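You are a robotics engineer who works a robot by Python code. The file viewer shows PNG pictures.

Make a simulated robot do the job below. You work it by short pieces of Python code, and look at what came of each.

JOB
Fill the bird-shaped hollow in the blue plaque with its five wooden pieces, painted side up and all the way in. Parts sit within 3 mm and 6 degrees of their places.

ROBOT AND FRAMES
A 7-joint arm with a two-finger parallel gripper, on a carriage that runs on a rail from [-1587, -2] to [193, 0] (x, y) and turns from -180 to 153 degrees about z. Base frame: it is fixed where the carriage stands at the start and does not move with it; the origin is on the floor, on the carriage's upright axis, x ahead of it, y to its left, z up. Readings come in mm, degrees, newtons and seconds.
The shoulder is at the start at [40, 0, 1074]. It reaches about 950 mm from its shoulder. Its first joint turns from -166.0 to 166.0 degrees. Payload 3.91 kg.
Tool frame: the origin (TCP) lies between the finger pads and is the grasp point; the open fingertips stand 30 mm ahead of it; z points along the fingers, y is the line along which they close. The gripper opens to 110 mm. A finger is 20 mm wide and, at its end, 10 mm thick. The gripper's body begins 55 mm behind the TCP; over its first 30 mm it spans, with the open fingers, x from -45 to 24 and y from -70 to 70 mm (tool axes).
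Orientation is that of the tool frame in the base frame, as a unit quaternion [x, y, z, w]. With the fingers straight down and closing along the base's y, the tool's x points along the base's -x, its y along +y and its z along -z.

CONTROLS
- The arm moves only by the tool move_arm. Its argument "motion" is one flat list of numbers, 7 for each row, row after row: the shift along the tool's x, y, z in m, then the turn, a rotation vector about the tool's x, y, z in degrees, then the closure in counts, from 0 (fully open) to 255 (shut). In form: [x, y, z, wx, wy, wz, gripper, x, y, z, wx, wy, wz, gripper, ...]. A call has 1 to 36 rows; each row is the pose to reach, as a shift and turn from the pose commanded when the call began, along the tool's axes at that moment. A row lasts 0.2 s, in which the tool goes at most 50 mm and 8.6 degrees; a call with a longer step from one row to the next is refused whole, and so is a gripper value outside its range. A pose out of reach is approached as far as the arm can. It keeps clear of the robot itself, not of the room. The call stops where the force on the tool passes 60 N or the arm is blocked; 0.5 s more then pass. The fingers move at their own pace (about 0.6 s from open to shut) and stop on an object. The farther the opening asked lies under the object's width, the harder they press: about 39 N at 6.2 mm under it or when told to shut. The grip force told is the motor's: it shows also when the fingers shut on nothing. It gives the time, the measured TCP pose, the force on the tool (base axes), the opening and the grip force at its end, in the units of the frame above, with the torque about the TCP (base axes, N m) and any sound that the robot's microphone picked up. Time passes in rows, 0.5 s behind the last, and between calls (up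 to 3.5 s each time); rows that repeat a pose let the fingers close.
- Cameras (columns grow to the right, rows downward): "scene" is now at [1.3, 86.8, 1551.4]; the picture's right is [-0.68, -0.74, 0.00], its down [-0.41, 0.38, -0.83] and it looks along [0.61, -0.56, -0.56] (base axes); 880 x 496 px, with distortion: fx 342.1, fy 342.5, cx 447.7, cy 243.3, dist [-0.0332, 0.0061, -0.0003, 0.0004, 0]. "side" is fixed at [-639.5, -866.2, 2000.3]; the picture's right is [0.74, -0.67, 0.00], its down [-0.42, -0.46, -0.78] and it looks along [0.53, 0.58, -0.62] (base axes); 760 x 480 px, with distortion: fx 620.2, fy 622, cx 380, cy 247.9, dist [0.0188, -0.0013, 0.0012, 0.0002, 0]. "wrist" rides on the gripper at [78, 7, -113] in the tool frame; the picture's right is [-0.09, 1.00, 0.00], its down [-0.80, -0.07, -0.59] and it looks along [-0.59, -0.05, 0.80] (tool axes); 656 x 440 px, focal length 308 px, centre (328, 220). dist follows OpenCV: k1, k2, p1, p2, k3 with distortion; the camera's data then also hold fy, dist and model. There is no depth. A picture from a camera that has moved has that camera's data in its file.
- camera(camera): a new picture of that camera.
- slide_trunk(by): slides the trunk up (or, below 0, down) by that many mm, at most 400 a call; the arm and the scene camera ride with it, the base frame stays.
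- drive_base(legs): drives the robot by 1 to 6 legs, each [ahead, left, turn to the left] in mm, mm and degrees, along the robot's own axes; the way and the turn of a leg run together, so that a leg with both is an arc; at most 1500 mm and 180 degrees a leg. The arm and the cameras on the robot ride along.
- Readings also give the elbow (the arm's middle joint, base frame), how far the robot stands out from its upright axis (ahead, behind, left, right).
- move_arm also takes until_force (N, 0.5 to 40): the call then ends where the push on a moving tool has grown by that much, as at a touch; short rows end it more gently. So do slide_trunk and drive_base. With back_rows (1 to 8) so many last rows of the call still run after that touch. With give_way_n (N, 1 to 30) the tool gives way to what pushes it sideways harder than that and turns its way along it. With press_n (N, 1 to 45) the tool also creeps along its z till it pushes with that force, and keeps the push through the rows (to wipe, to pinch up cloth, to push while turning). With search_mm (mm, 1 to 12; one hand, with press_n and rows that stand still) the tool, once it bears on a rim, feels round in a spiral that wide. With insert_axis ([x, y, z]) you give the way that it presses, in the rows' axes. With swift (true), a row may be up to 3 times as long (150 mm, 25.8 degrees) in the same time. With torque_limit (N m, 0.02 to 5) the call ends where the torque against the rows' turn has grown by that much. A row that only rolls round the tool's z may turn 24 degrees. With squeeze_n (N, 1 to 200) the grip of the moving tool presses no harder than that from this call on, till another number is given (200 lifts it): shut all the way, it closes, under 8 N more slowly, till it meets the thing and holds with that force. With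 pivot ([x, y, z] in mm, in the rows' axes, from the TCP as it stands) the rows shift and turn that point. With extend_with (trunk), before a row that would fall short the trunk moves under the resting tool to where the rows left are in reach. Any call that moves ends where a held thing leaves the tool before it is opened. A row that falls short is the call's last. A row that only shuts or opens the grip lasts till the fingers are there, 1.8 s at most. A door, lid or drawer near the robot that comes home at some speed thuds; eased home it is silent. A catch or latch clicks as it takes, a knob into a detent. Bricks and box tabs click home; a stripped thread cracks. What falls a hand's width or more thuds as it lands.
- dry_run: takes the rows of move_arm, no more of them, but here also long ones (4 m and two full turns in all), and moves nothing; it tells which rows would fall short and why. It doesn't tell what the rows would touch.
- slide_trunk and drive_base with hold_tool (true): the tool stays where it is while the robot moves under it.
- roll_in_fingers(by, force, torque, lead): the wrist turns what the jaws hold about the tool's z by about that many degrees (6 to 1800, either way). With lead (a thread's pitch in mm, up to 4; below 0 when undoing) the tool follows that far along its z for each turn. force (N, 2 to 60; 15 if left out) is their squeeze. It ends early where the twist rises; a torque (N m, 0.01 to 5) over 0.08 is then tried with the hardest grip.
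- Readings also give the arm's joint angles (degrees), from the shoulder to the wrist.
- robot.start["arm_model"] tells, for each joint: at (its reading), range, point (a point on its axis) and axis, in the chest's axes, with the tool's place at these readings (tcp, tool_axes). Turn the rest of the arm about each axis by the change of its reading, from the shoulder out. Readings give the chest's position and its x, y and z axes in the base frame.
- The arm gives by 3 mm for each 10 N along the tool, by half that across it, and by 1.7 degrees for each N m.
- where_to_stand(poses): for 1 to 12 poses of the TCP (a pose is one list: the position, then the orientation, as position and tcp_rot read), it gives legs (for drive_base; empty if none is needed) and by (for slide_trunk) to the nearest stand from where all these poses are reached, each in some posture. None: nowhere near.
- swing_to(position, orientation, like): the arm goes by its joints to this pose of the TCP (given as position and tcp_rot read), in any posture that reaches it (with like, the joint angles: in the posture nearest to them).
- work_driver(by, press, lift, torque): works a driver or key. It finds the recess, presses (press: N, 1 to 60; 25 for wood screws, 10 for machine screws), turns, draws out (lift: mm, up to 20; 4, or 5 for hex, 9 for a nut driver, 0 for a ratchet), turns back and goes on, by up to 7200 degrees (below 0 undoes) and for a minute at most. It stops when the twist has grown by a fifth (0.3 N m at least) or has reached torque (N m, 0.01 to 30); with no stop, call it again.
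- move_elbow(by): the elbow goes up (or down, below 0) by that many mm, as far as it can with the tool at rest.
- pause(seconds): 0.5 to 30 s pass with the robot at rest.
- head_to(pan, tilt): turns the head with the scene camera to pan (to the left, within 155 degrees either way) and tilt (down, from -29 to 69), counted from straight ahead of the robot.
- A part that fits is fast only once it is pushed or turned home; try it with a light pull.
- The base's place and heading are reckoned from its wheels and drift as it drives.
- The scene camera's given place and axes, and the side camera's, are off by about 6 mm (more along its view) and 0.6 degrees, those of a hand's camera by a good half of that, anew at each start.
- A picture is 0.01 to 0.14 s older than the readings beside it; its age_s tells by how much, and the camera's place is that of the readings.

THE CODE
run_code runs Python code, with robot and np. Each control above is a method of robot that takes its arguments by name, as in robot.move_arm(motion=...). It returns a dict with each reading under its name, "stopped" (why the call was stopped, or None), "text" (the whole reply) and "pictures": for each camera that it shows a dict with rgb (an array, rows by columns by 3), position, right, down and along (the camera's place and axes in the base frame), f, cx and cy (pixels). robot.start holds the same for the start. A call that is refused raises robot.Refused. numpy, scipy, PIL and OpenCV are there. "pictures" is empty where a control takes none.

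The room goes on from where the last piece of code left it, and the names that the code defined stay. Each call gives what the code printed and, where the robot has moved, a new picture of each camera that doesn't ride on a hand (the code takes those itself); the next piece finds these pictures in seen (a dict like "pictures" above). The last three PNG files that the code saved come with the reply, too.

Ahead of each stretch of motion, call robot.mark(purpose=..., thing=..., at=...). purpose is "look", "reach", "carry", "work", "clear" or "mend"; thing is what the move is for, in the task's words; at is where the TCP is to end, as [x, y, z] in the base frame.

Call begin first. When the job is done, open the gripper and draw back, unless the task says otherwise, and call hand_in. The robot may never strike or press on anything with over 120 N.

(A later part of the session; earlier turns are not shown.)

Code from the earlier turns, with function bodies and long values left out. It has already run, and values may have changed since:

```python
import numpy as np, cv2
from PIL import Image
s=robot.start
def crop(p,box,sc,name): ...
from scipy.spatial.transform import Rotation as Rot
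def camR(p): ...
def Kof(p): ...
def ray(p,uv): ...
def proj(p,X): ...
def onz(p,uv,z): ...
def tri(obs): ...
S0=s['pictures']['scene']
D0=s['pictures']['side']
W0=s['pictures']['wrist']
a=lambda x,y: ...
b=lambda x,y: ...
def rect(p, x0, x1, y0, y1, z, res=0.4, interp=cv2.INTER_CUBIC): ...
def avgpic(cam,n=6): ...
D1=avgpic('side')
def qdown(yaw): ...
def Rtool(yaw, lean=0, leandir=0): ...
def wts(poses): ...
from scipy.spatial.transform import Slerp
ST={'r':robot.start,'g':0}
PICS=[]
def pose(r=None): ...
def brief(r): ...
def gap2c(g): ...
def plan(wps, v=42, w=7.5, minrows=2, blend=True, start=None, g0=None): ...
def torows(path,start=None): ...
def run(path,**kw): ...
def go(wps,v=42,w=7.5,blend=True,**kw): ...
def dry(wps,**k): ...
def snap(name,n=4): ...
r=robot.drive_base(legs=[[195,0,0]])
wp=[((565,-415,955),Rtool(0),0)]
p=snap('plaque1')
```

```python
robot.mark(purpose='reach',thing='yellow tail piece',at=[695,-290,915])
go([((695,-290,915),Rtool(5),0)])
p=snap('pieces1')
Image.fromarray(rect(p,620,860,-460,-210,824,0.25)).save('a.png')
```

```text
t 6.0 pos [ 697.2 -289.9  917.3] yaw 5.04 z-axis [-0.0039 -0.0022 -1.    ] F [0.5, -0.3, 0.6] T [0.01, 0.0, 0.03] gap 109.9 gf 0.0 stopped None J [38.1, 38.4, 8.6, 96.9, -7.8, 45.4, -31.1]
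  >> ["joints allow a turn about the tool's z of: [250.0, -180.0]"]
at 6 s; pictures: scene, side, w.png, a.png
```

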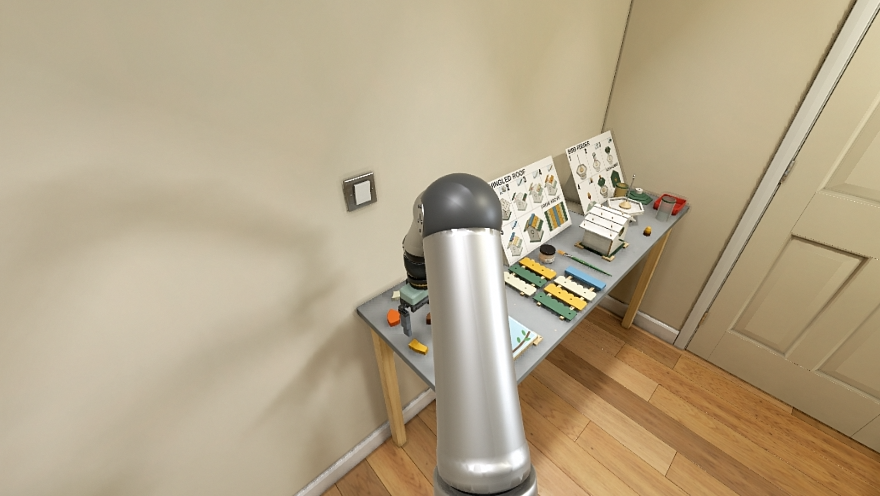

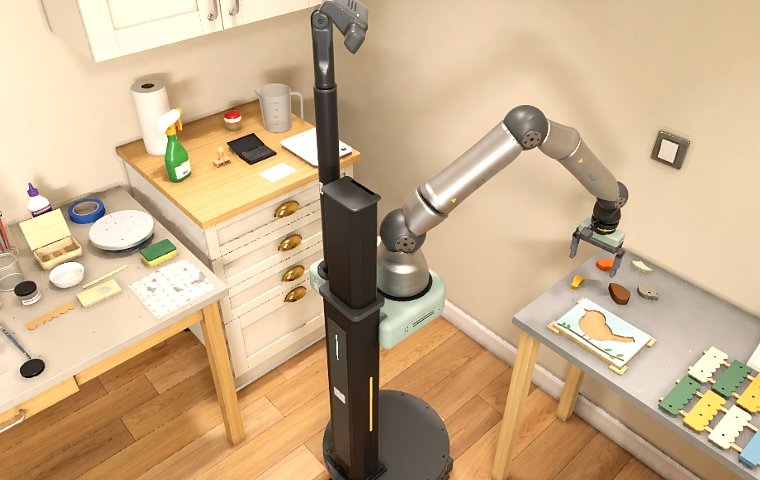

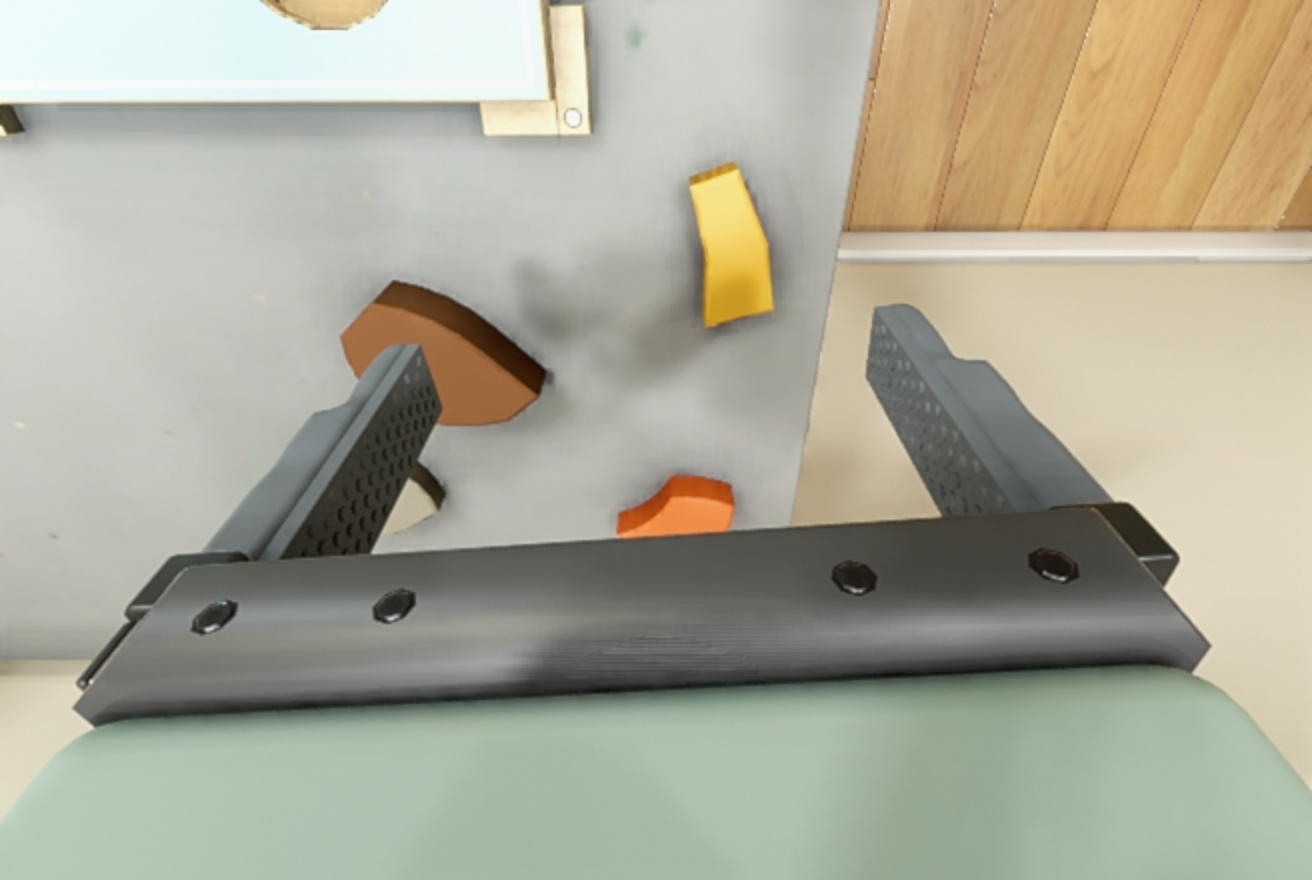

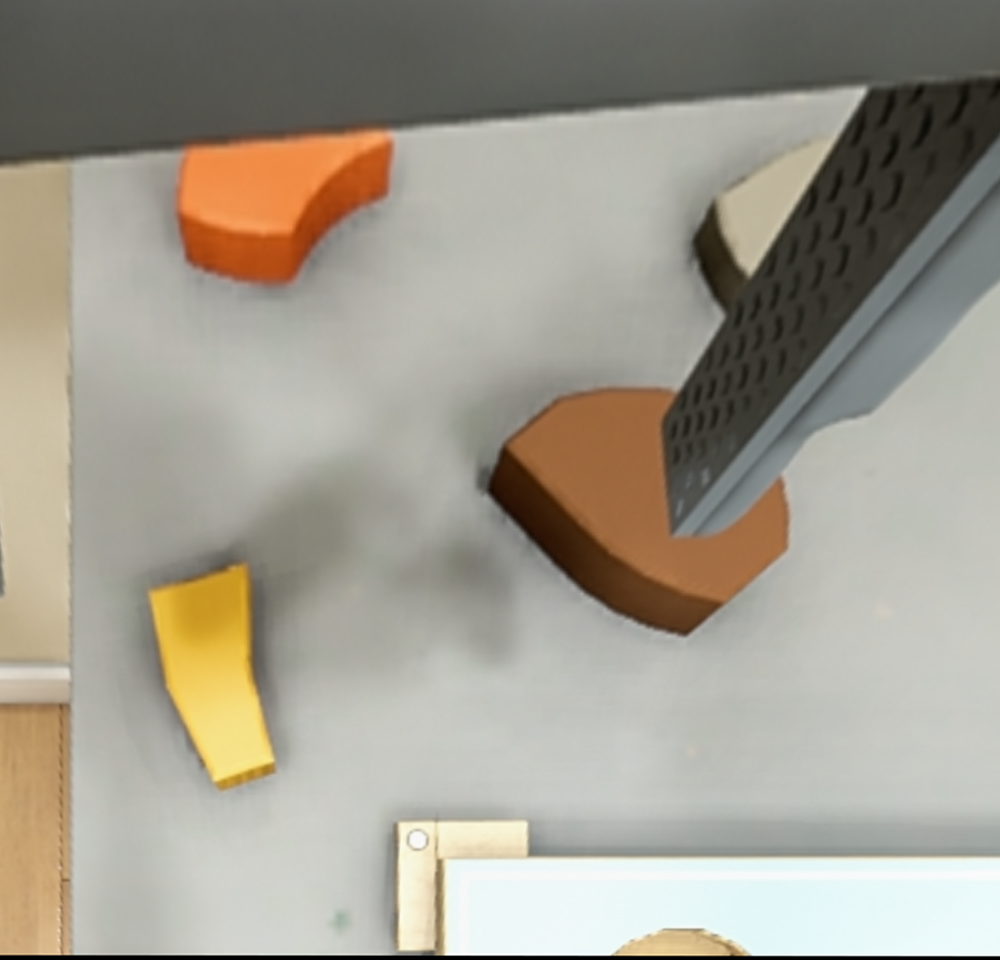

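```python
for p in PICS:
    R=p['tR']; print(p['name'],p['tp'],p['position'],R.inv().apply(p['position']-p['tp']).round(2),np.degrees((R.inv()*Rot.from_matrix(camR(p))).as_rotvec()).round(2))
print(Rot.from_quat([0,1,0,0]).inv().apply(W0['position']-np.array(s['position'])),np.degrees((Rot.from_quat([0,1,0,0]).inv()*Rot.from_matrix(camR(W0))).as_rotvec()).round(2))
AM=s['arm_model']
def fk(J,chest,axes=np.eye(3)):
    T=np.eye(4)
    for j in range(7):
        Rj=Rot.from_rotvec(np.array(AM['axis'][j])/np.linalg.norm(AM['axis'][j])*np.radians(J[j]-AM['at'][j])).as_matrix(); pt=np.array(AM['point'][j])
        M=np.eye(4);M[:3,:3]=Rj;M[:3,3]=pt-Rj@pt;T=T@M
    p=T[:3,:3]@np.array(AM['tcp'])+T[:3,3]; R=T[:3,:3]@np.array(AM['tool_axes']).T
    return np.array(chest)+p,Rot.from_matrix(R)
for J in ([75.3, 7.8, 5.2, 109.8, -0.8, 62.5, -69.8],[57.1, 33.6, 7.5, 99.4, -5.6, 47.3, -47.1],[38.1, 38.4, 8.6, 96.9, -7.8, 45.4, -31.1]):
    p,R=fk(J,[193,0,1073.7]);M=R.as_matrix();print(p.round(1),np.degrees(np.arctan2(-M[0,1],M[1,1])).round(2),M[:,2].round(4))
print(ST['r']['text'])
r=robot.camera(camera='wrist');print({k:v for k,v in r.items() if k!='pictures'})
```

```text
start2 [ 373.9 -401.5 1109.2] [ 296.3 -395.3 1221.3] [  77.62    5.89 -112.1 ] [-27.51 -30.11  91.31]
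plaque1 [ 563.1 -415.9  947.3] [ 486.  -410.  1062.4] [  77.12    5.59 -115.1 ] [-27.63 -30.15  91.51]
pieces1 [ 697.2 -289.9  917.3] [ 618.9 -288.7 1031.5] [  78.36    7.87 -113.9 ] [-27.6  -30.09  91.58]
[  78.     6.2 -112.9] [-27.6  -30.16  91.57]
[ 374.6 -401.  1106.9] 0.03 [-4.e-04  1.e-03 -1.e+00]
[ 563.7 -415.1  948.3] 0.06 [ 1.2e-03 -6.0e-04 -1.0e+00]
[ 695.8 -288.   916.5] 5.27 [-0.0037 -0.0022 -1.    ]
clock: 6.0
position: [697.2, -289.9, 917.3]
tcp_rot: [-0.044, 0.999, -0.001, -0.002]
contact_force: [0.5, -0.3, 0.6]
ft_torque: [0.01, 0.0, 0.03]
finger_gap: 109.9
finger_force: 0.0
joint angles: [38.1, 38.4, 8.6, 96.9, -7.8, 45.4, -31.1]
elbow: [446.1, -159.6, 1348.8]
joints allow a turn about the tool's z of: [250.0, -180.0]
trunk travel left (down, up): [-519.0, 71.0]
robot x, y, heading: [195.0, -3.2, -0.2]
stands out: [562.0, 1992.0, 230.0, 359.0]
chest position: [194.1, 0.5, 1073.6]
chest axes: [[1.0, -0.0033, 0.0], [0.0033, 1.0, -0.0001], [0.0, 0.0001, 1.0]]
head pan, tilt: [-42.6, 34.1]
{'stopped': None, 'text': 'taken', 'taken': ''}
at 6 s; pictures: none, as the robot has not moved
```

```python
from PIL import ImageDraw
def zoom(p,box,sc,grid=10,marks=None,lines=None,gain=None):
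    rgb=p['rgb']
    if gain: rgb=np.clip((p['f32']-gain[0])*gain[1],0,255).astype(np.uint8)
    im=Image.fromarray(rgb).crop(box).resize(((box[2]-box[0])*sc,(box[3]-box[1])*sc),Image.BICUBIC)
    d=ImageDraw.Draw(im)
    f=lambda u,v:((u-box[0]+.5)*sc,(v-box[1]+.5)*sc)
    if grid:
        for u in range((box[0]//grid+1)*grid,box[2],grid): d.line([f(u,box[1]),f(u,box[1]+1)],fill=(255,0,0)); d.text(f(u,box[1]+1),str(u),fill=(255,0,0))
        for v in range((box[1]//grid+1)*grid,box[3],grid): d.line([f(box[0],v),f(box[0]+1,v)],fill=(255,0,0)); d.text(f(box[0]+1,v),str(v),fill=(255,0,0))
    for L,c in (lines or []): d.line([f(*q) for q in L],fill=c,width=1)
    for q in (marks if marks is not None else []):
        x,y=f(*q); d.ellipse([x-1.5,y-1.5,x+1.5,y+1.5],fill=(255,0,255))
    return im
P1,P2=PICS[1],PICS[2]
zoom(P2,(325,70,405,175),10).save('a.png')
zoom(P2,(160,130,290,225),9).save('b.png')
zoom(P1,(220,45,430,200),6).save('c.png')
```

```text
at 6 s; pictures: a.png, b.png, c.png
```

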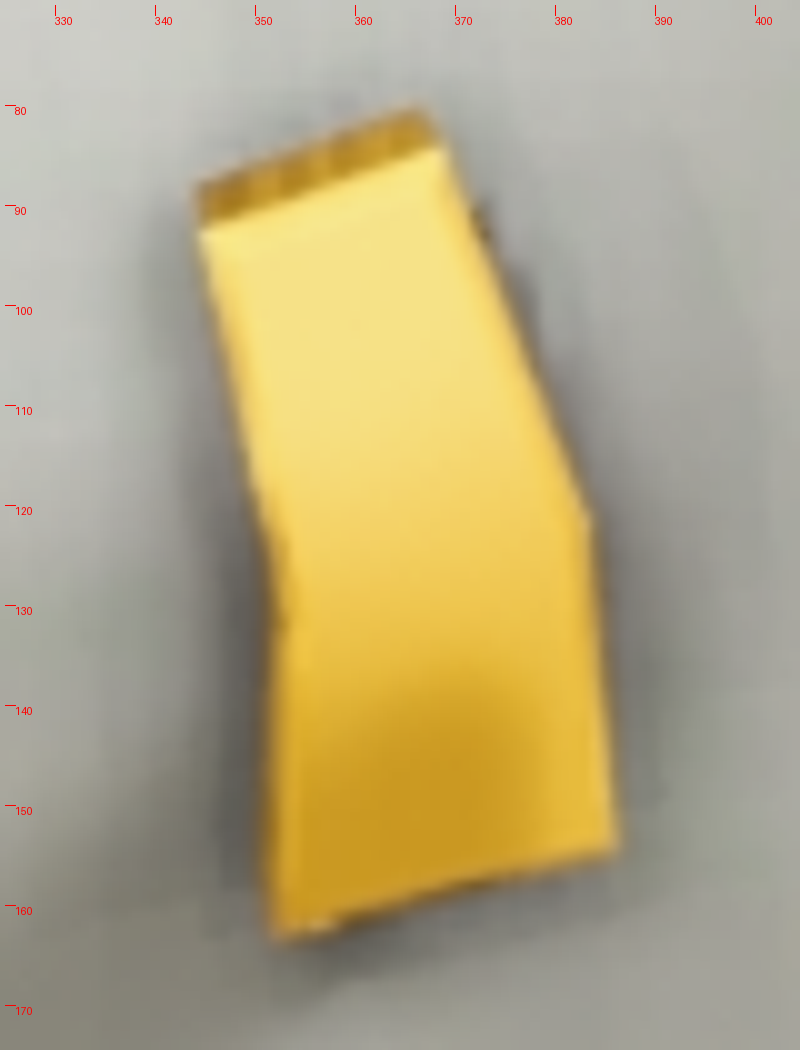

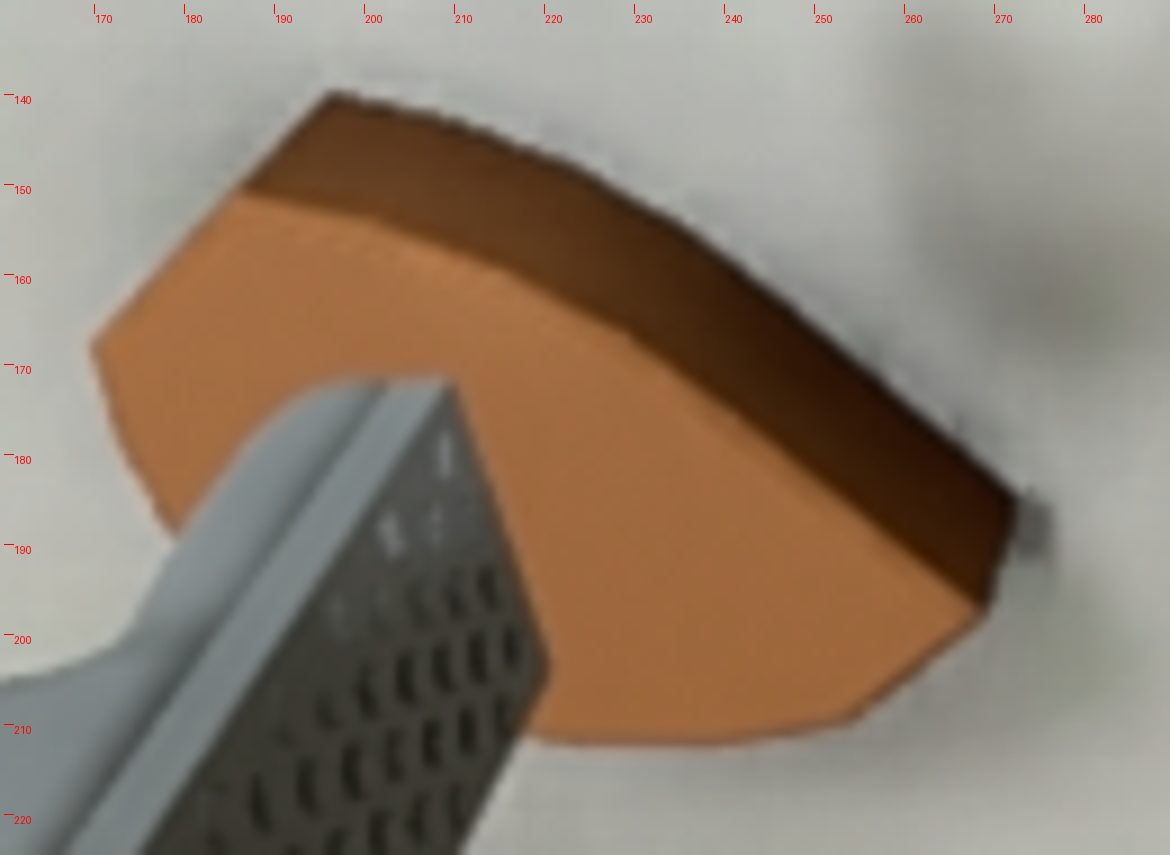

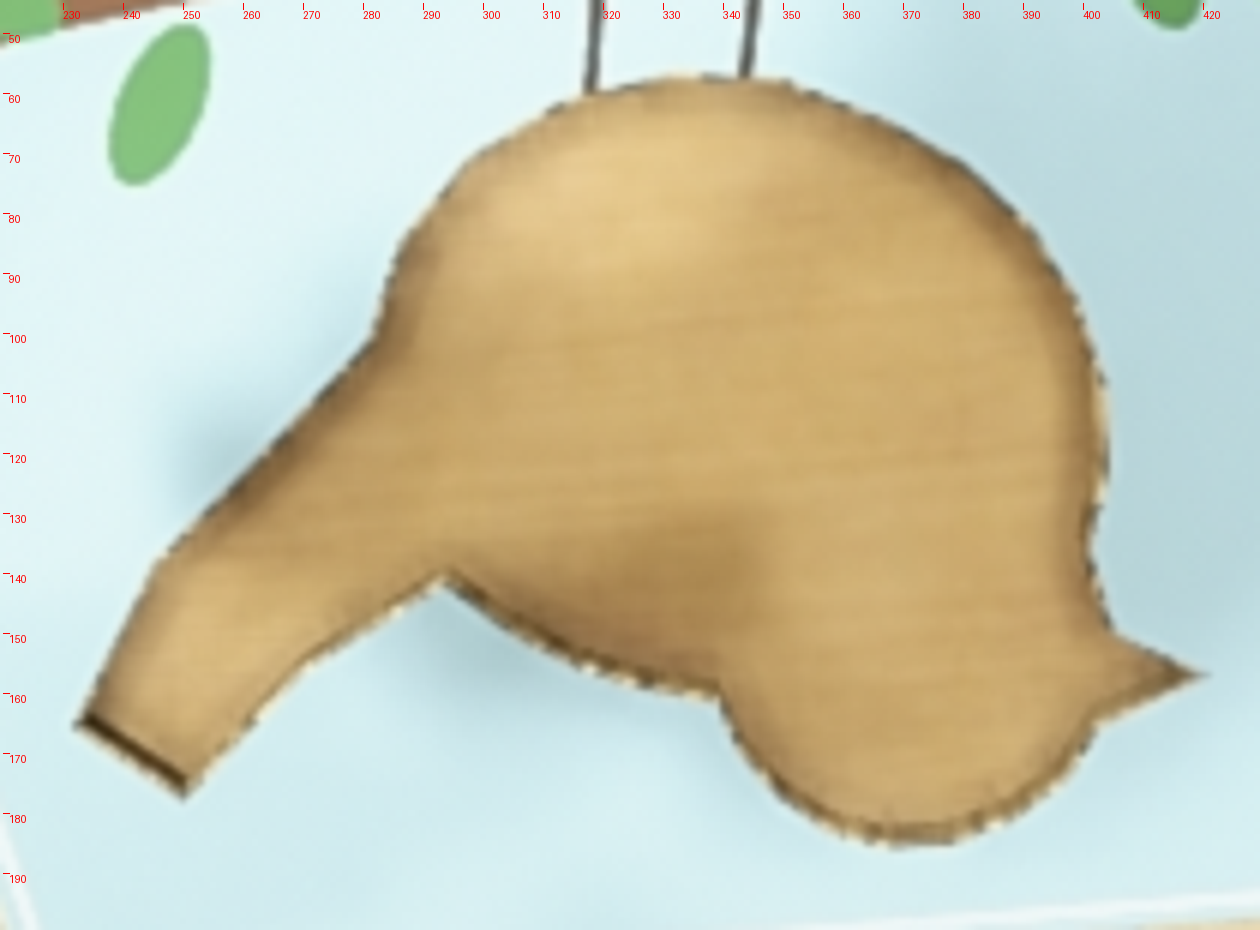

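```python
zoom(P1,(340,185,450,270),10).save('a.png')
def speck(p,u,v,r=4):
    f=p['f32'][v-r:v+r+1,u-r:u+r+1]; w=f[...,0]-f[...,2]; w=np.clip(w-np.median(w)-1,0,None); yy,xx=np.mgrid[-r:r+1,-r:r+1]
    return (u+(w*xx).sum()/w.sum(),v+(w*yy).sum()/w.sum())
for A_,B_ in (((156,188),(9,213)),((316,250),(129,148))):
    u=speck(P1,*A_);v=speck(P2,*B_);print(u,v,tri([(P1,u),(P2,v)]))
print('brown bottom',tri([(P1,(365.2,242.3)),(P2,(196.5,139.3))]))
for z in (820,825,830,835):
    print(z,onz(P1,[(260,206.5),(400,199.3)],z)[:,:2].round(1).tolist(),onz(P2,[(20,50.5),(230,50.3)],z)[:,:2].round(1).tolist())
```

```text
(np.float64(155.32917964693667), np.float64(188.28141225337487)) (np.float64(9.450138504155124), np.float64(212.05540166204986)) (array([ 718.52336657, -609.79804997,  770.31756363]), [np.float64(72.4132286397558), np.float64(72.4132286397557)])
(np.float64(315.89080459770116), np.float64(249.94252873563218)) (np.float64(129.056), np.float64(147.776)) (array([ 715.70581636, -444.55656969,  804.4989066 ]), [np.float64(0.4707961152991514), np.float64(0.4707961152990285)])
brown bottom (array([ 708.23270487, -389.47706591,  806.04761345]), [np.float64(0.45832624718990234), np.float64(0.45832624719000364)])
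820 [[642.8, -489.1], [646.9, -357.5]] [[646.3, -475.9], [646.3, -348.4]]
825 [[639.5, -487.4], [643.5, -358.6]] [[645.6, -471.4], [645.6, -347.0]]
830 [[636.3, -485.8], [640.2, -359.6]] [[645.0, -467.0], [645.0, -345.6]]
835 [[633.1, -484.2], [636.9, -360.7]] [[644.3, -462.6], [644.3, -344.2]]
at 6 s; pictures: a.png
```

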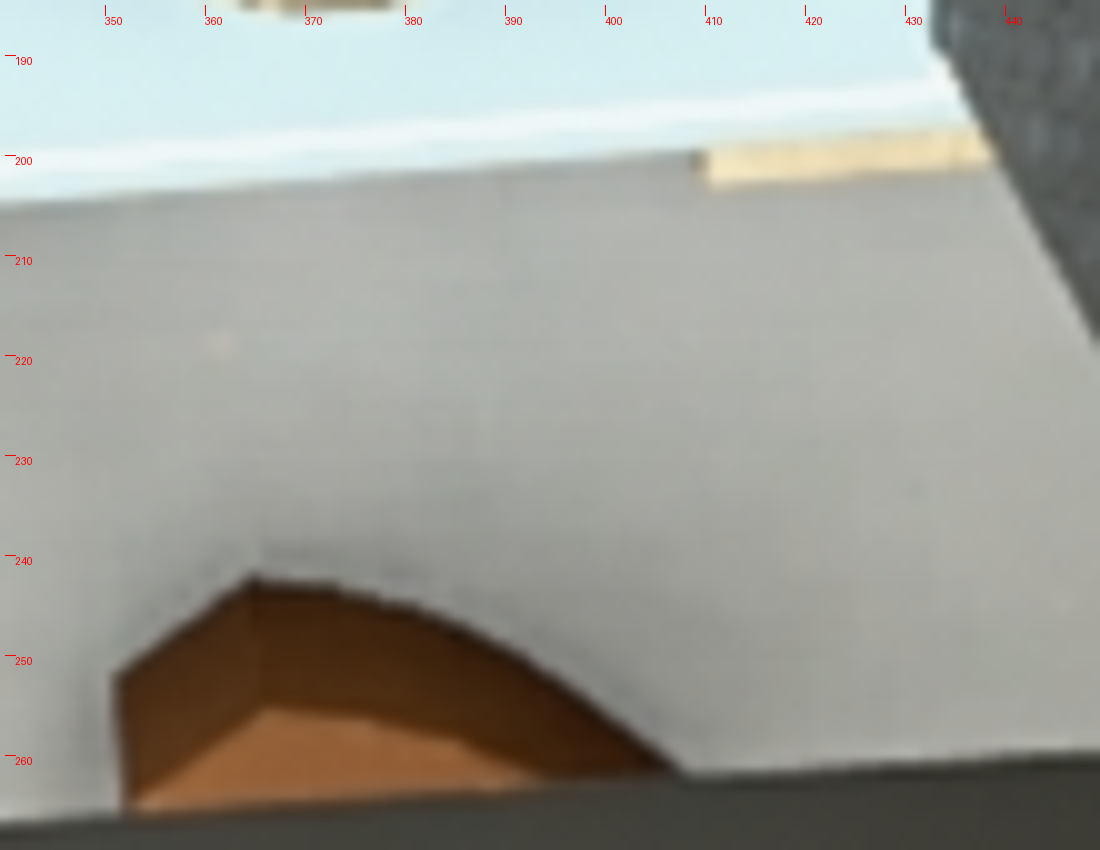

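```python
RC0=Rot.from_rotvec(np.radians([-27.6,-30.14,91.55])); TC0=np.array([78,6.7,-113.2])
def toolcam(t=TC0,R=RC0):
    M=R.as_matrix(); return dict(position=np.array(t,float),right=M[:,0],down=M[:,1],along=M[:,2],f=308.5,cx=327.5,cy=219.5)
tips=np.array([(10,-55,30),(-10,-55,30),(10,55,30),(-10,55,30)])
uv=proj(toolcam(),tips);print(uv.round(1))
L=[(proj(toolcam(),[(x,y,30),(x,y,-50)]),(255,0,255)) for x in (10,-10) for y in (55,-55)]
im1=zoom(P1,(130,160,240,285),7,marks=uv,lines=L);im2=zoom(P1,(420,140,530,265),7,marks=uv,lines=L)
Image.fromarray(np.hstack([np.array(im1),np.array(im2)])).save('a.png')
```

```text
[[219.7 168.5]
 [230.4 201.1]
 [436.7 150.7]
 [432.1 185.7]]
at 6 s; pictures: a.png
```

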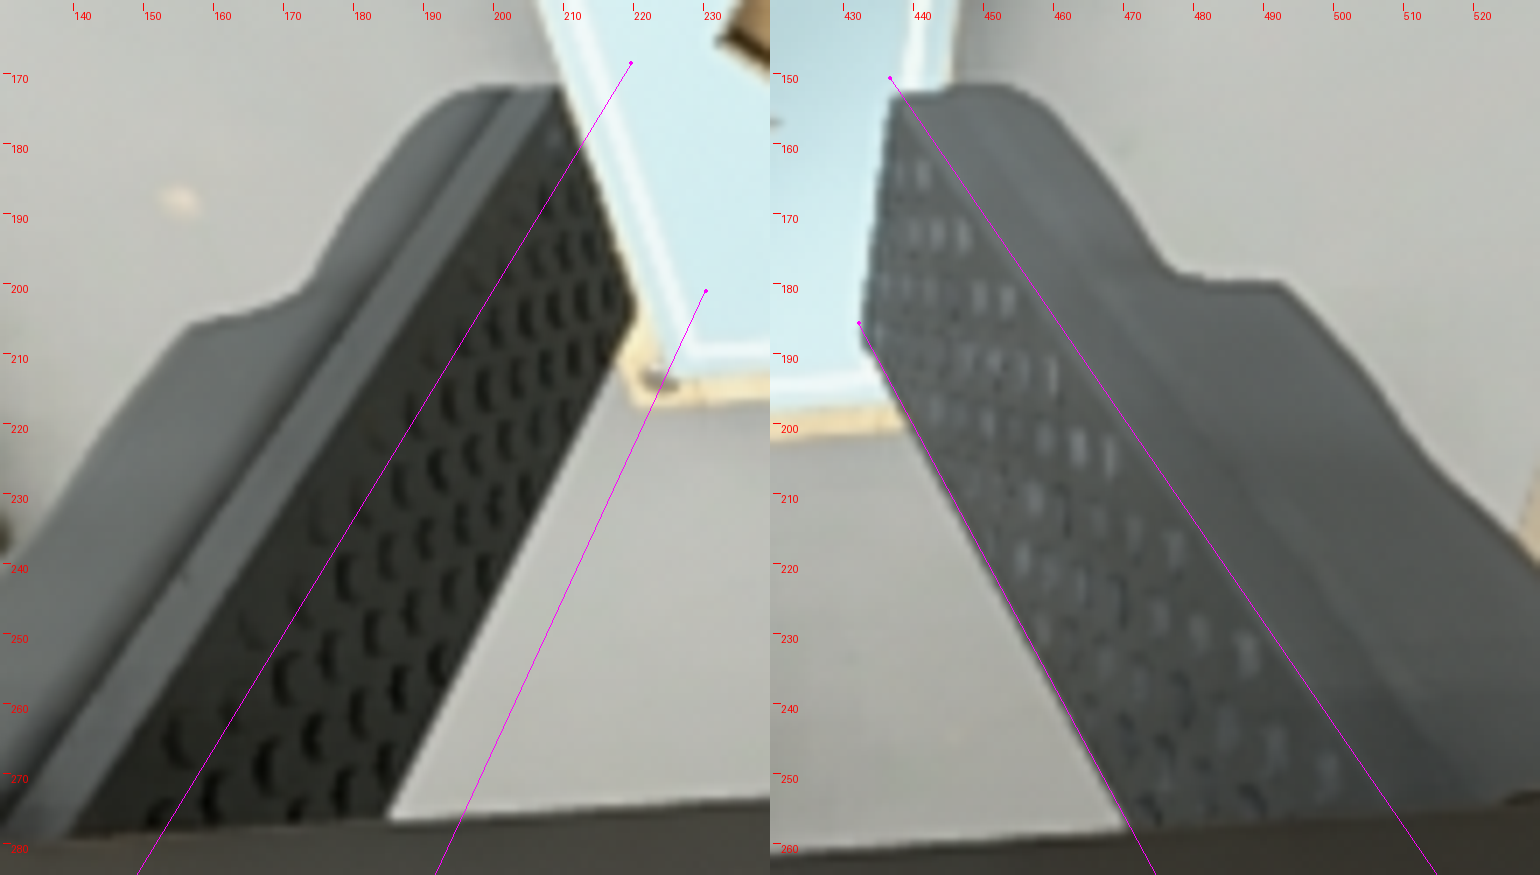

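```python
from scipy.optimize import least_squares
from scipy.ndimage import map_coordinates, gaussian_filter, gaussian_filter1d
FING=[dict(gap=110.0,pts=[((1,-1),(209.6,171.6)),((-1,-1),(220.6,204.8)),((1,1),(436.8,153.2)),((-1,1),(432.5,188.8))],
           edge=[((1,-1),(140,278.5)),((-1,-1),(184.6,276.6)),((-1,1),(470.3,257.8))])]
def mount(x): return TC0+x[:3], Rot.from_rotvec(np.radians(x[3:6]))*RC0
def fing_res(x):
    c=toolcam(*mount(x));res=[]
    hw,dy=10+x[6],x[7]
    for F in FING:
        for (sx,sy),uv in F['pts']: res+=list((proj(c,(sx*hw,sy*(F['gap']/2+dy),30))[0]-uv)/0.5)
        for (sx,sy),uv in F.get('edge',[]):
            A_,B_=proj(c,[(sx*hw,sy*(F['gap']/2+dy),30),(sx*hw,sy*(F['gap']/2+dy),-20)]);d=(B_-A_)/np.linalg.norm(B_-A_);e=np.array(uv)-A_
            res.append((d[0]*e[1]-d[1]*e[0])/0.7)
    return np.r_[res,x[:3]/4,x[3:6]/0.35,x[6]/0.7,x[7]/1.0]
o=least_squares(fing_res,np.zeros(8));print(o.x.round(2),o.fun.round(1));XM=o.x
def resample(C,step,closed=True):
    C=np.array(C,float); C=np.vstack([C,C[:1]]) if closed else C
    s_=np.r_[0,np.cumsum(np.linalg.norm(np.diff(C,axis=0),axis=1))]; t=np.linspace(0,s_[-1],max(int(s_[-1]/step),3),endpoint=not closed)
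    return np.c_[np.interp(t,s_,C[:,0]),np.interp(t,s_,C[:,1])]
def hollow_px(p,box):
    f=p['f32']; al=f[...,2]-0.56*f[...,0]
    blue=((f[...,2]-f[...,0]>8)&(f[...,2]>150)).astype(np.float32); blue=cv2.erode(blue,np.ones((3,3)))
    ref=gaussian_filter(al*blue,4)/np.maximum(gaussian_filter(blue,4),1e-6); ref=np.where(gaussian_filter(blue,4)>1e-3,ref,100)
    A_=(al/ref)[box[1]:box[3],box[0]:box[2]].astype(np.float32); k=8
    U=cv2.resize(A_,None,fx=k,fy=k,interpolation=cv2.INTER_CUBIC); m=(U<0.5).astype(np.uint8)
    m=cv2.morphologyEx(m,cv2.MORPH_OPEN,np.ones((3,3)))
    cs,_=cv2.findContours(m,cv2.RETR_EXTERNAL,cv2.CHAIN_APPROX_NONE); c=max(cs,key=cv2.contourArea)[:,0].astype(float)
    return (c+.5)/k-.5+np.array(box[:2])
Hpx=hollow_px(P1,(225,54,428,191))
# drop the bits of the painted legs
Hpx=Hpx[~((Hpx[:,1]<60.3)&(abs(Hpx[:,0]-318)<2.5))&~((Hpx[:,1]<58)&(abs(Hpx[:,0]-343.8)<2.5))]
def normals(C):
    T=np.roll(C,-1,0)-np.roll(C,1,0);T/=np.linalg.norm(T,axis=1,keepdims=True);N=np.c_[T[:,1],-T[:,0]]
    ar=(C[:,0]*np.roll(C[:,1],-1)-np.roll(C[:,0],-1)*C[:,1]).sum()
    return N if ar>0 else -N   # outward
def edge_off(p,C,N,rng=2.0,sig=0.0):
    t=np.arange(-rng-1,rng+1.01,0.125);T=np.c_[-N[:,1],N[:,0]];prof=0
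    for w_ in (-1,0,1):
        Q=C[:,None]+t[None,:,None]*N[:,None]+w_*0.8*T[:,None]
        prof=prof+np.stack([map_coordinates(p['f32'][...,c],[Q[...,1],Q[...,0]],order=3,mode='nearest') for c in range(3)],-1)/3
    g=np.linalg.norm(prof[:,8:]-prof[:,:-8],axis=-1);tt=t[4:-4]; ok=abs(tt)<=rng+1e-6; g=g[:,ok];tt=tt[ok]
    i=(g*np.exp(-.5*(tt/(rng*1.2))**2)).argmax(1); 
    for _ in range(4):
        j=np.clip(i[:,None]+np.array([-1,0,1]),0,len(tt)-1); i=j[np.arange(len(i)),g[np.arange(len(i))[:,None],j].argmax(1)]
    return tt[i],g[np.arange(len(i)),i]
def refine_poly(p,V,rng=1.5,it=2):
    V=np.array(V,float)
    for _ in range(it):
        Ls=[];ar=np.sign((V[:,0]*np.roll(V[:,1],-1)-np.roll(V[:,0],-1)*V[:,1]).sum())
        for A_,B_ in zip(V,np.roll(V,-1,0)):
            L=np.linalg.norm(B_-A_);d=(B_-A_)/L;n=np.array([d[1],-d[0]])*ar;s_=np.arange(2,L-1.9,1.)
            off,g=edge_off(p,A_+np.outer(s_,d),np.tile(n,(len(s_),1)),rng)
            c=least_squares(lambda c:c[0]+c[1]*s_/L-off,[0,0],loss='soft_l1',f_scale=.2).x
            Ls.append((A_+n*c[0],B_+n*(c[0]+c[1])))
        W=[]
        for i in range(len(V)):
            (a0,a1),(b0,b1)=Ls[i-1],Ls[i];na=np.array([a1[1]-a0[1],a0[0]-a1[0]]);nb=np.array([b1[1]-b0[1],b0[0]-b1[0]]);na/=np.linalg.norm(na);nb/=np.linalg.norm(nb)
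            W.append(np.linalg.lstsq(np.vstack([na,nb,0.05*np.eye(2)]),np.r_[na@a1,nb@b0,0.05*(a1+b0)/2],rcond=None)[0])
        V=np.array(W)
    return V
TailPx=refine_poly(P2,[(344.3,92.7),(369,84.2),(383.7,121.3),(386.5,154.5),(370,157.8),(353,163),(353.3,125.5)])
print(TailPx.round(1))
zoom(P2,(325,70,405,175),8,lines=[(np.vstack([TailPx,TailPx[:1]]),(255,0,255))]).save('a.png')
zoom(P1,(220,45,430,200),6,lines=[(Hpx,(255,0,255))]).save('b.png')
def height(p,top,bot,zb):
    B_=onz(p,bot,zb)[0];o=least_squares(lambda t:proj(p,B_+[0,0,t[0]])[0]-top,[10]);return o.x[0],o.fun
print('brown',height(P2,(185.8,150.6),(196.5,139.3),805.5),height(P2,(269,197.2),(272.6,184.8),805.5),height(P1,(366.3,255.2),(365.2,242.3),805.5))
print('tail',height(P2,(344.3,92.7),(343.8,88),805.5),height(P2,(369,84.2),(367,79.8),805.5))
zoom(P2,(300,228,380,275),12).save('c.png')
```

```text
[-1.67  1.73  5.04 -0.19  0.15 -0.12 -0.16  0.96] [-0.4  0.4  0.5 -0.4  0.5  0.2 -0.2 -0.4 -0.4  0.6 -0.4 -0.4  0.4  1.3
 -0.5  0.4 -0.3 -0.2  1. ]
[[344.6  92.6]
 [368.6  84.1]
 [383.3 121.4]
 [386.1 154.5]
 [367.7 158.3]
 [351.9 163.9]
 [351.9 126.9]]
brown (np.float64(21.419432882657684), array([0.22956045, 0.20884791])) (np.float64(19.556757504630593), array([-0.03440804, -0.01009313])) (np.float64(20.384950192756268), array([ 0.80453413, -0.11989422]))
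tail (np.float64(12.502208551552815), array([ 0.25918344, -0.04224509])) (np.float64(12.752672258880684), array([-0.0180074 ,  0.00809659]))
at 6 s; pictures: a.png, b.png, c.png
```

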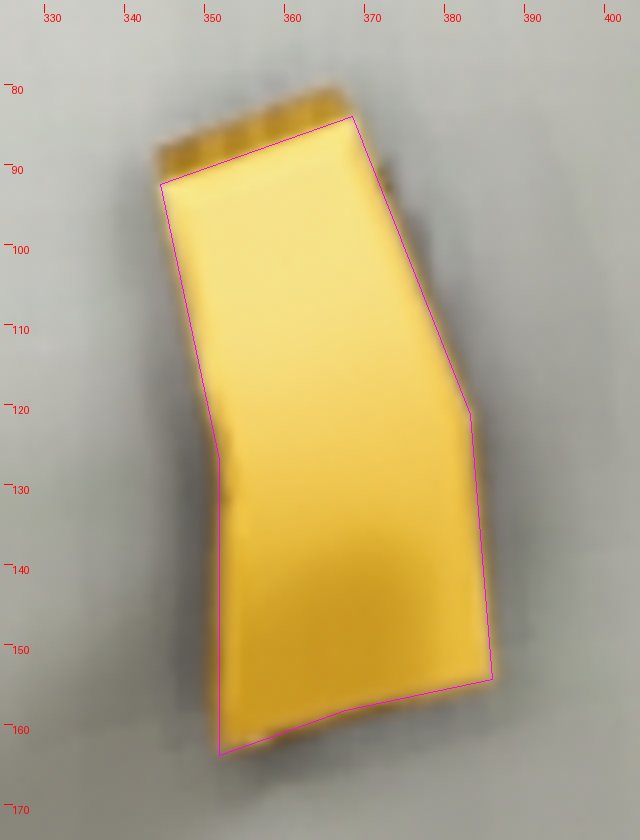

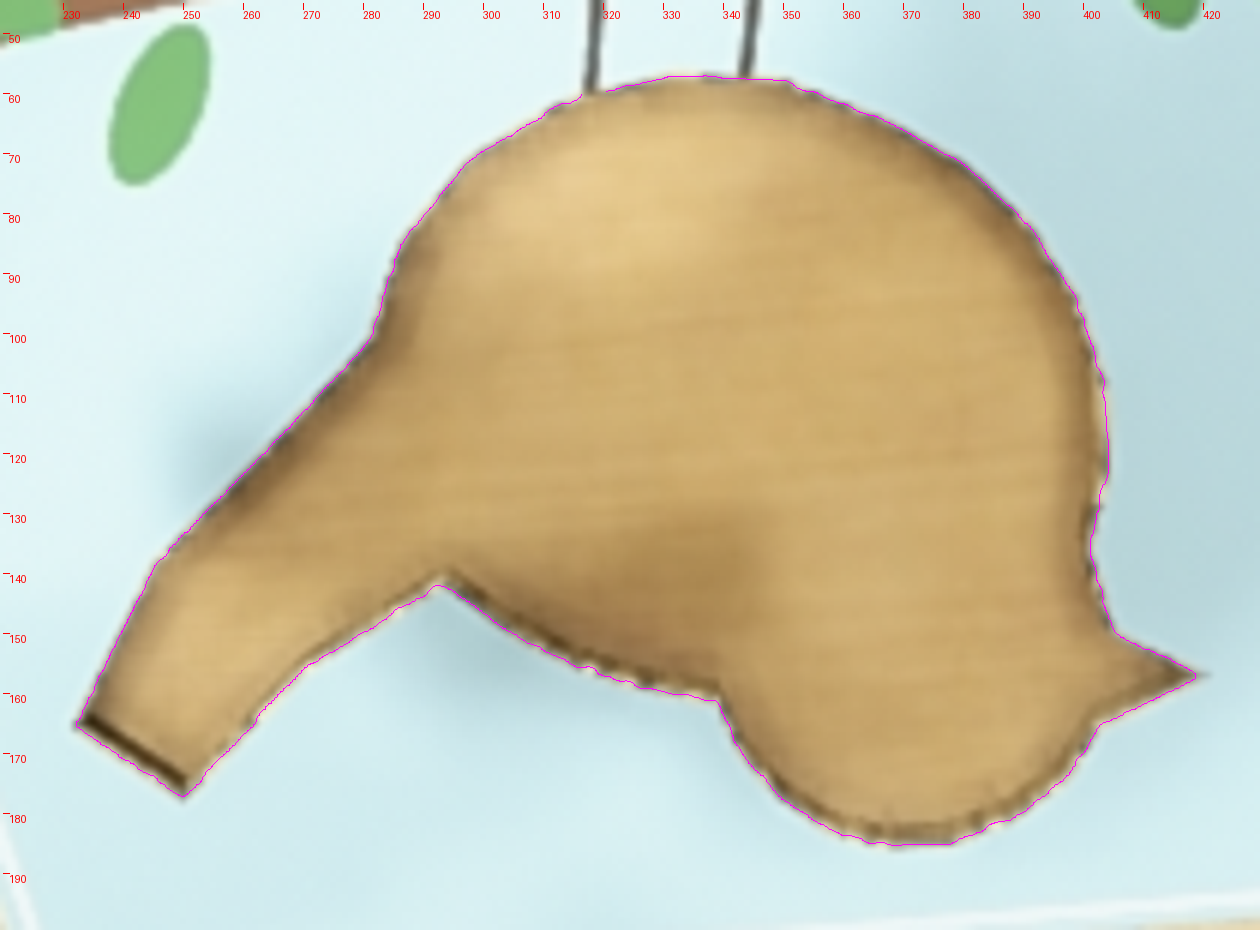

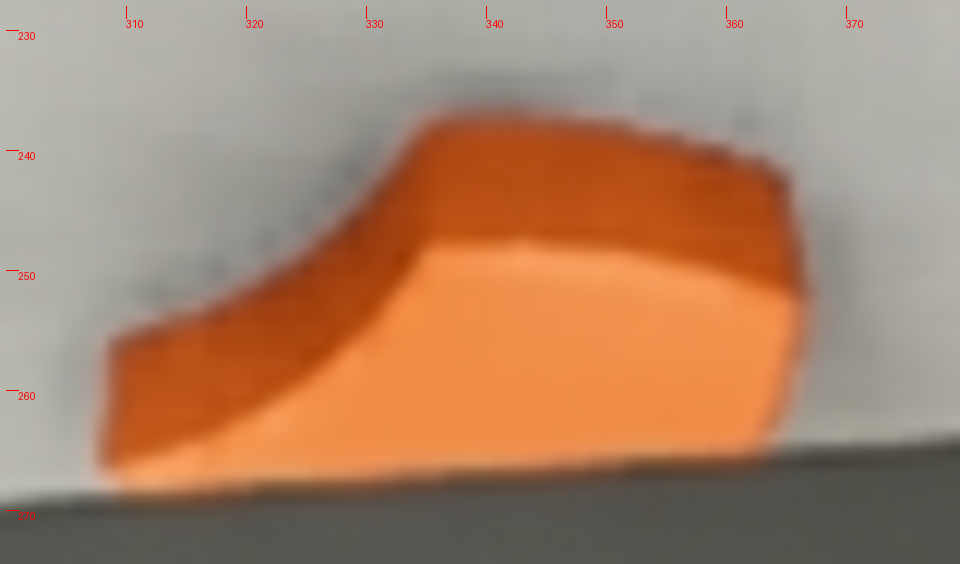

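```python
print('orange',height(P2,(340.3,247.7),(340,236.7),805.5),height(P2,(366.5,252.2),(365,241.5),805.5))
def fixcam(p,x=None):
    # picture with the corrected mount
    t,R=mount(XM if x is None else x); Rt=Rot.from_matrix(camR(p))*RC0.inv(); tp=np.array(p['position'])-Rt.apply(TC0)
    q=dict(p); M=(Rt*R).as_matrix(); q.update(position=tp+Rt.apply(t),right=M[:,0],down=M[:,1],along=M[:,2],cx=327.5,cy=219.5); return q
Q1,Q2=fixcam(P1),fixcam(P2)
print(tri([(Q1,(315.9,249.9)),(Q2,(129.06,147.8))]),tri([(Q1,(365.2,242.3)),(Q2,(196.5,139.3))]))
for z in (812,816,820): print(z,onz(Q1,[(350,203.2),(400,199.8)],z)[:,:2].round(1).tolist(),onz(Q2,[(20,50.3),(230,50.1)],z)[:,:2].round(1).tolist())
ZT=800.5;ZP=816.5;TH=13.5
H=resample(onz(Q1,Hpx,ZP)[:,:2],0.25)
Tail=onz(Q2,TailPx,ZT+TH)[:,:2];print(Tail.round(1))
from scipy.spatial import cKDTree
def sdist(C,X):
    # signed distance to closed contour C, >0 inside
    from matplotlib.path import Path
    d,_=cKDTree(C).query(X); return np.where(Path(C).contains_points(X),d,-d)
try:
    import matplotlib
except Exception as e:
    print('no mpl')
    def sdist(C,X):
        C32=C.astype(np.float32).reshape(-1,1,2); return np.array([cv2.pointPolygonTest(C32-np.float32(C.mean(0)),tuple(map(float,x-C.mean(0))),True) for x in X])
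def R2(a): a=np.radians(a);return np.array([[np.cos(a),-np.sin(a)],[np.sin(a),np.cos(a)]])
def place(C,x,c=None): c=C.mean(0) if c is None else c; return (C-c)@R2(x[2]).T+x[:2]
Tc=resample(Tail,0.25).mean(0)
outer=resample(Tail[[5,6,0,1,2,3]],1.0,closed=False)
o=least_squares(lambda x:sdist(H,place(outer,x,Tc))-x[3],[585,-482,118,0.8],loss='soft_l1',f_scale=.3,diff_step=None,x_scale=1);print(o.x.round(2),o.fun.round(1))
TailFit=o.x
def plot(curves,x0,x1,y0,y1,res=0.15,bg=None,name='a.png'):
    im=Image.fromarray(bg) if bg is not None else Image.new('RGB',(int((y1-y0)/res),int((x1-x0)/res)),'white'); d=ImageDraw.Draw(im)
    for C,c in curves:
        C=np.array(C);d.line([((y1-q[1])/res,(x1-q[0])/res) for q in np.vstack([C,C[:1]])],fill=c,width=1)
    im.save(name);return im
plot([(H,'blue'),(place(Tail,o.x,Tc),'red')],515,640,-520,-340)
```

```text
orange (np.float64(15.666370084230422), array([ 0.22066078, -0.01045446])) (np.float64(15.149177338981616), array([ 0.07709422, -0.01137516]))
(array([ 716.86638604, -440.93800151,  799.5274557 ]), [np.float64(0.4140856020236989), np.float64(0.4140856020236861)]) (array([ 709.25116424, -386.00443182,  801.36111214]), [np.float64(0.41414825243792464), np.float64(0.4141482524377709)])
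812 [[650.2, -400.7], [650.7, -353.5]] [[648.0, -475.1], [647.8, -346.3]]
816 [[647.6, -400.8], [648.1, -354.4]] [[647.5, -471.6], [647.2, -345.2]]
820 [[644.9, -400.9], [645.4, -355.3]] [[646.9, -468.1], [646.7, -344.1]]
[[ 672.  -275.2]
 [ 666.8 -259.9]
 [ 691.  -247.8]
 [ 715.5 -243.1]
 [ 718.6 -256.4]
 [ 723.2 -268. ]
 [ 694.9 -269.3]]
no mpl
[ 586.76 -472.61  116.8     0.87] [ 0.9  0.4  0.4  0.5  0.5  0.4  0.3  0.1 -0.1  0.2  0.2  0.1  0.2  0.2
 -0.1 -0.1 -0.1 -0.1 -0.2 -0.2 -0.4 -0.5 -0.4 -0.7 -0.6 -0.4 -0.2 -0.
  0.   0.   0.   0.  -0.1 -0.1 -0.1  0.1  0.4  0.3  0.1  0.2  0.2  0.1
  0.  -0.1 -0.1 -0.1 -0.2 -0.1  0.   0.1  0.  -0.1  0.1  0.2 -0.1 -0.2
 -0.3 -0.   0.  -0.2 -0.2  0.1 -0.2 -0.2 -0.1 -0.1 -0.3 -0.2  0.2  0.1
  0.2  0.2  0.2  0.   0.1  0.2  0.2  0.1  0.1  0.1  0.1  0.1  0.   0.1
  0.   0.  -0.  -0.  -0.  -0.1 -0.2 -0.2 -0.1 -0.1 -0.2  0.  -0.  -0.1
  0.1  0.1  0.1  0.2 -0.   0.1  0.   0.1  0.1  0.  -0.  -0.1 -0.  -0.
 -0.  -0.1 -0.1 -0.1 -0.1 -0.2 -0.1 -0.1]
at 6 s; pictures: a.png
```

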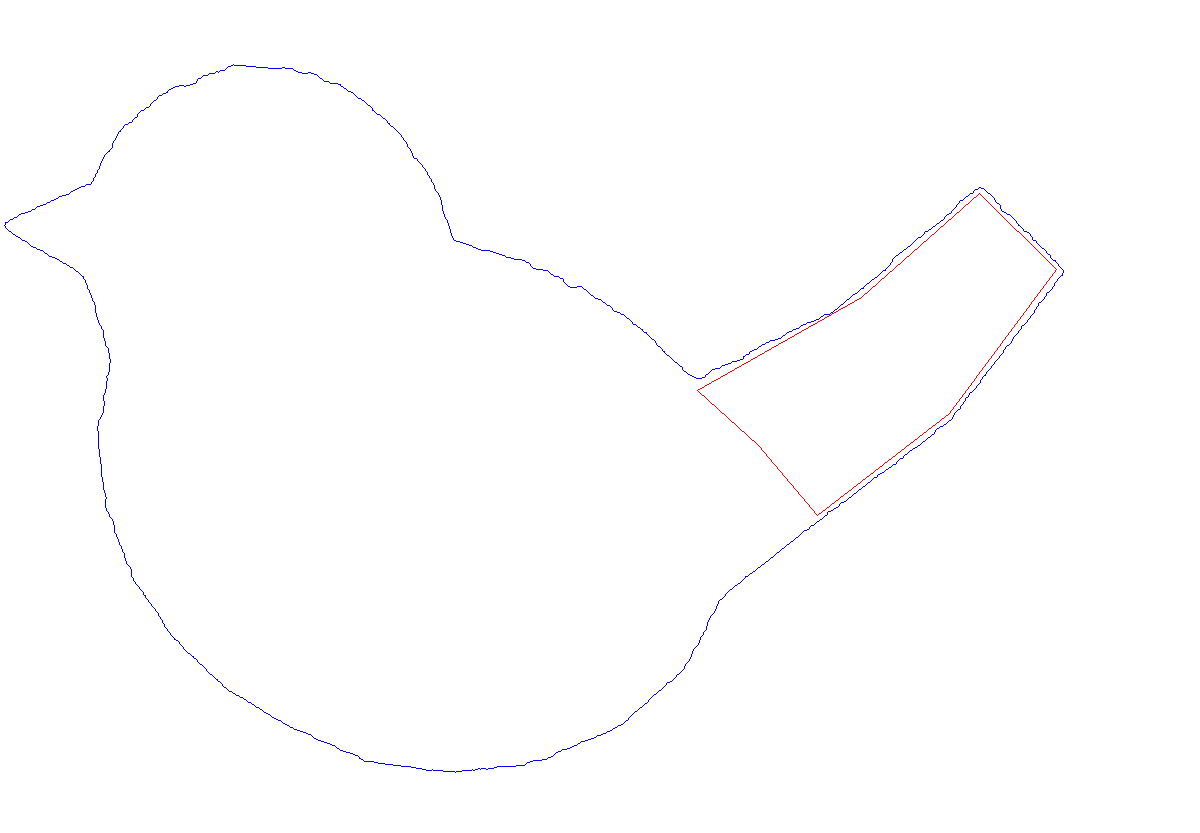

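```python
def campose(p):
    Rt=Rot.from_matrix(camR(p))*RC0.inv(); return np.array(p['position'])-Rt.apply(TC0),Rt
def yawof(R): M=R.as_matrix(); return np.degrees(np.arctan2(-M[0,1],M[1,1]))
def rpose(r=None):
    r=r or ST['r']; return np.array(r['position'],float),Rot.from_quat(r['tcp_rot'])
ST['cmd']=campose(P2)
def pose(r=None):
    return rpose(r) if r is not None else ST['cmd']
LOG=[]
def run(path,**kw):
    r=robot.move_arm(motion=torows(path),**kw); ST['r']=r; ST['g']=path[-1][2]; brief(r)
    ST['cmd']=(np.array(path[-1][0],float),path[-1][1]); LOG.append((ST['cmd'],r))
    extra=[l for l in r['text'].split('\n') if l.split(':')[0] not in ('clock','position','tcp_rot','contact_force','ft_torque','finger_gap','finger_force','joint angles','elbow','trunk travel left (down, up)','robot x, y, heading','stands out','chest position','chest axes','head pan, tilt',"joints allow a turn about the tool's z of")]
    if extra: print('  >>',extra)
    if r['stopped'] or 'press_n' in kw or 'give_way_n' in kw:
        ST['cmd']=campose(robot.camera(camera='wrist')['pictures']['wrist']); print('  cmd reset to',ST['cmd'][0].round(1))
    return r
def snap(name,n=4):
    p=avgpic('wrist',n); p['tp'],p['tR']=rpose(); p['cmd']=ST['cmd']; p['name']=name; p['gap']=ST['r']['finger_gap']; PICS.append(p)
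    cp,cR=campose(p); print('cam-derived',cp.round(1),'minus cmd',(cp-ST['cmd'][0]).round(1),np.degrees((cR*ST['cmd'][1].inv()).as_rotvec()).round(2))
    Image.fromarray(p['rgb']).resize((1312,880),Image.BICUBIC).save('w.png'); return p
robot.mark(purpose='reach',thing='yellow tail piece',at=[692.6,-258.9,836])
go([((692.6,-258.9,860),Rtool(11),gap2c(44))],v=30)
P3=snap('tail_pre')
```

```text
t 7.1 pos [ 691.5 -260.5  857.2] yaw 11.25 z-axis [ 4.e-03  4.e-04 -1.e+00] F [-0.8, 0.6, 0.8] T [-0.03, 0.01, -0.02] gap 44.4 gf 0.0 stopped None J [36.3, 42.3, 9.1, 101.9, -10.0, 36.5, -33.0]
cam-derived [ 692.5 -258.7  859.3] minus cmd [-0.1  0.2 -0.7] [ 0.03 -0.23  0.29]
at 7 s; pictures: scene, side, w.png
```

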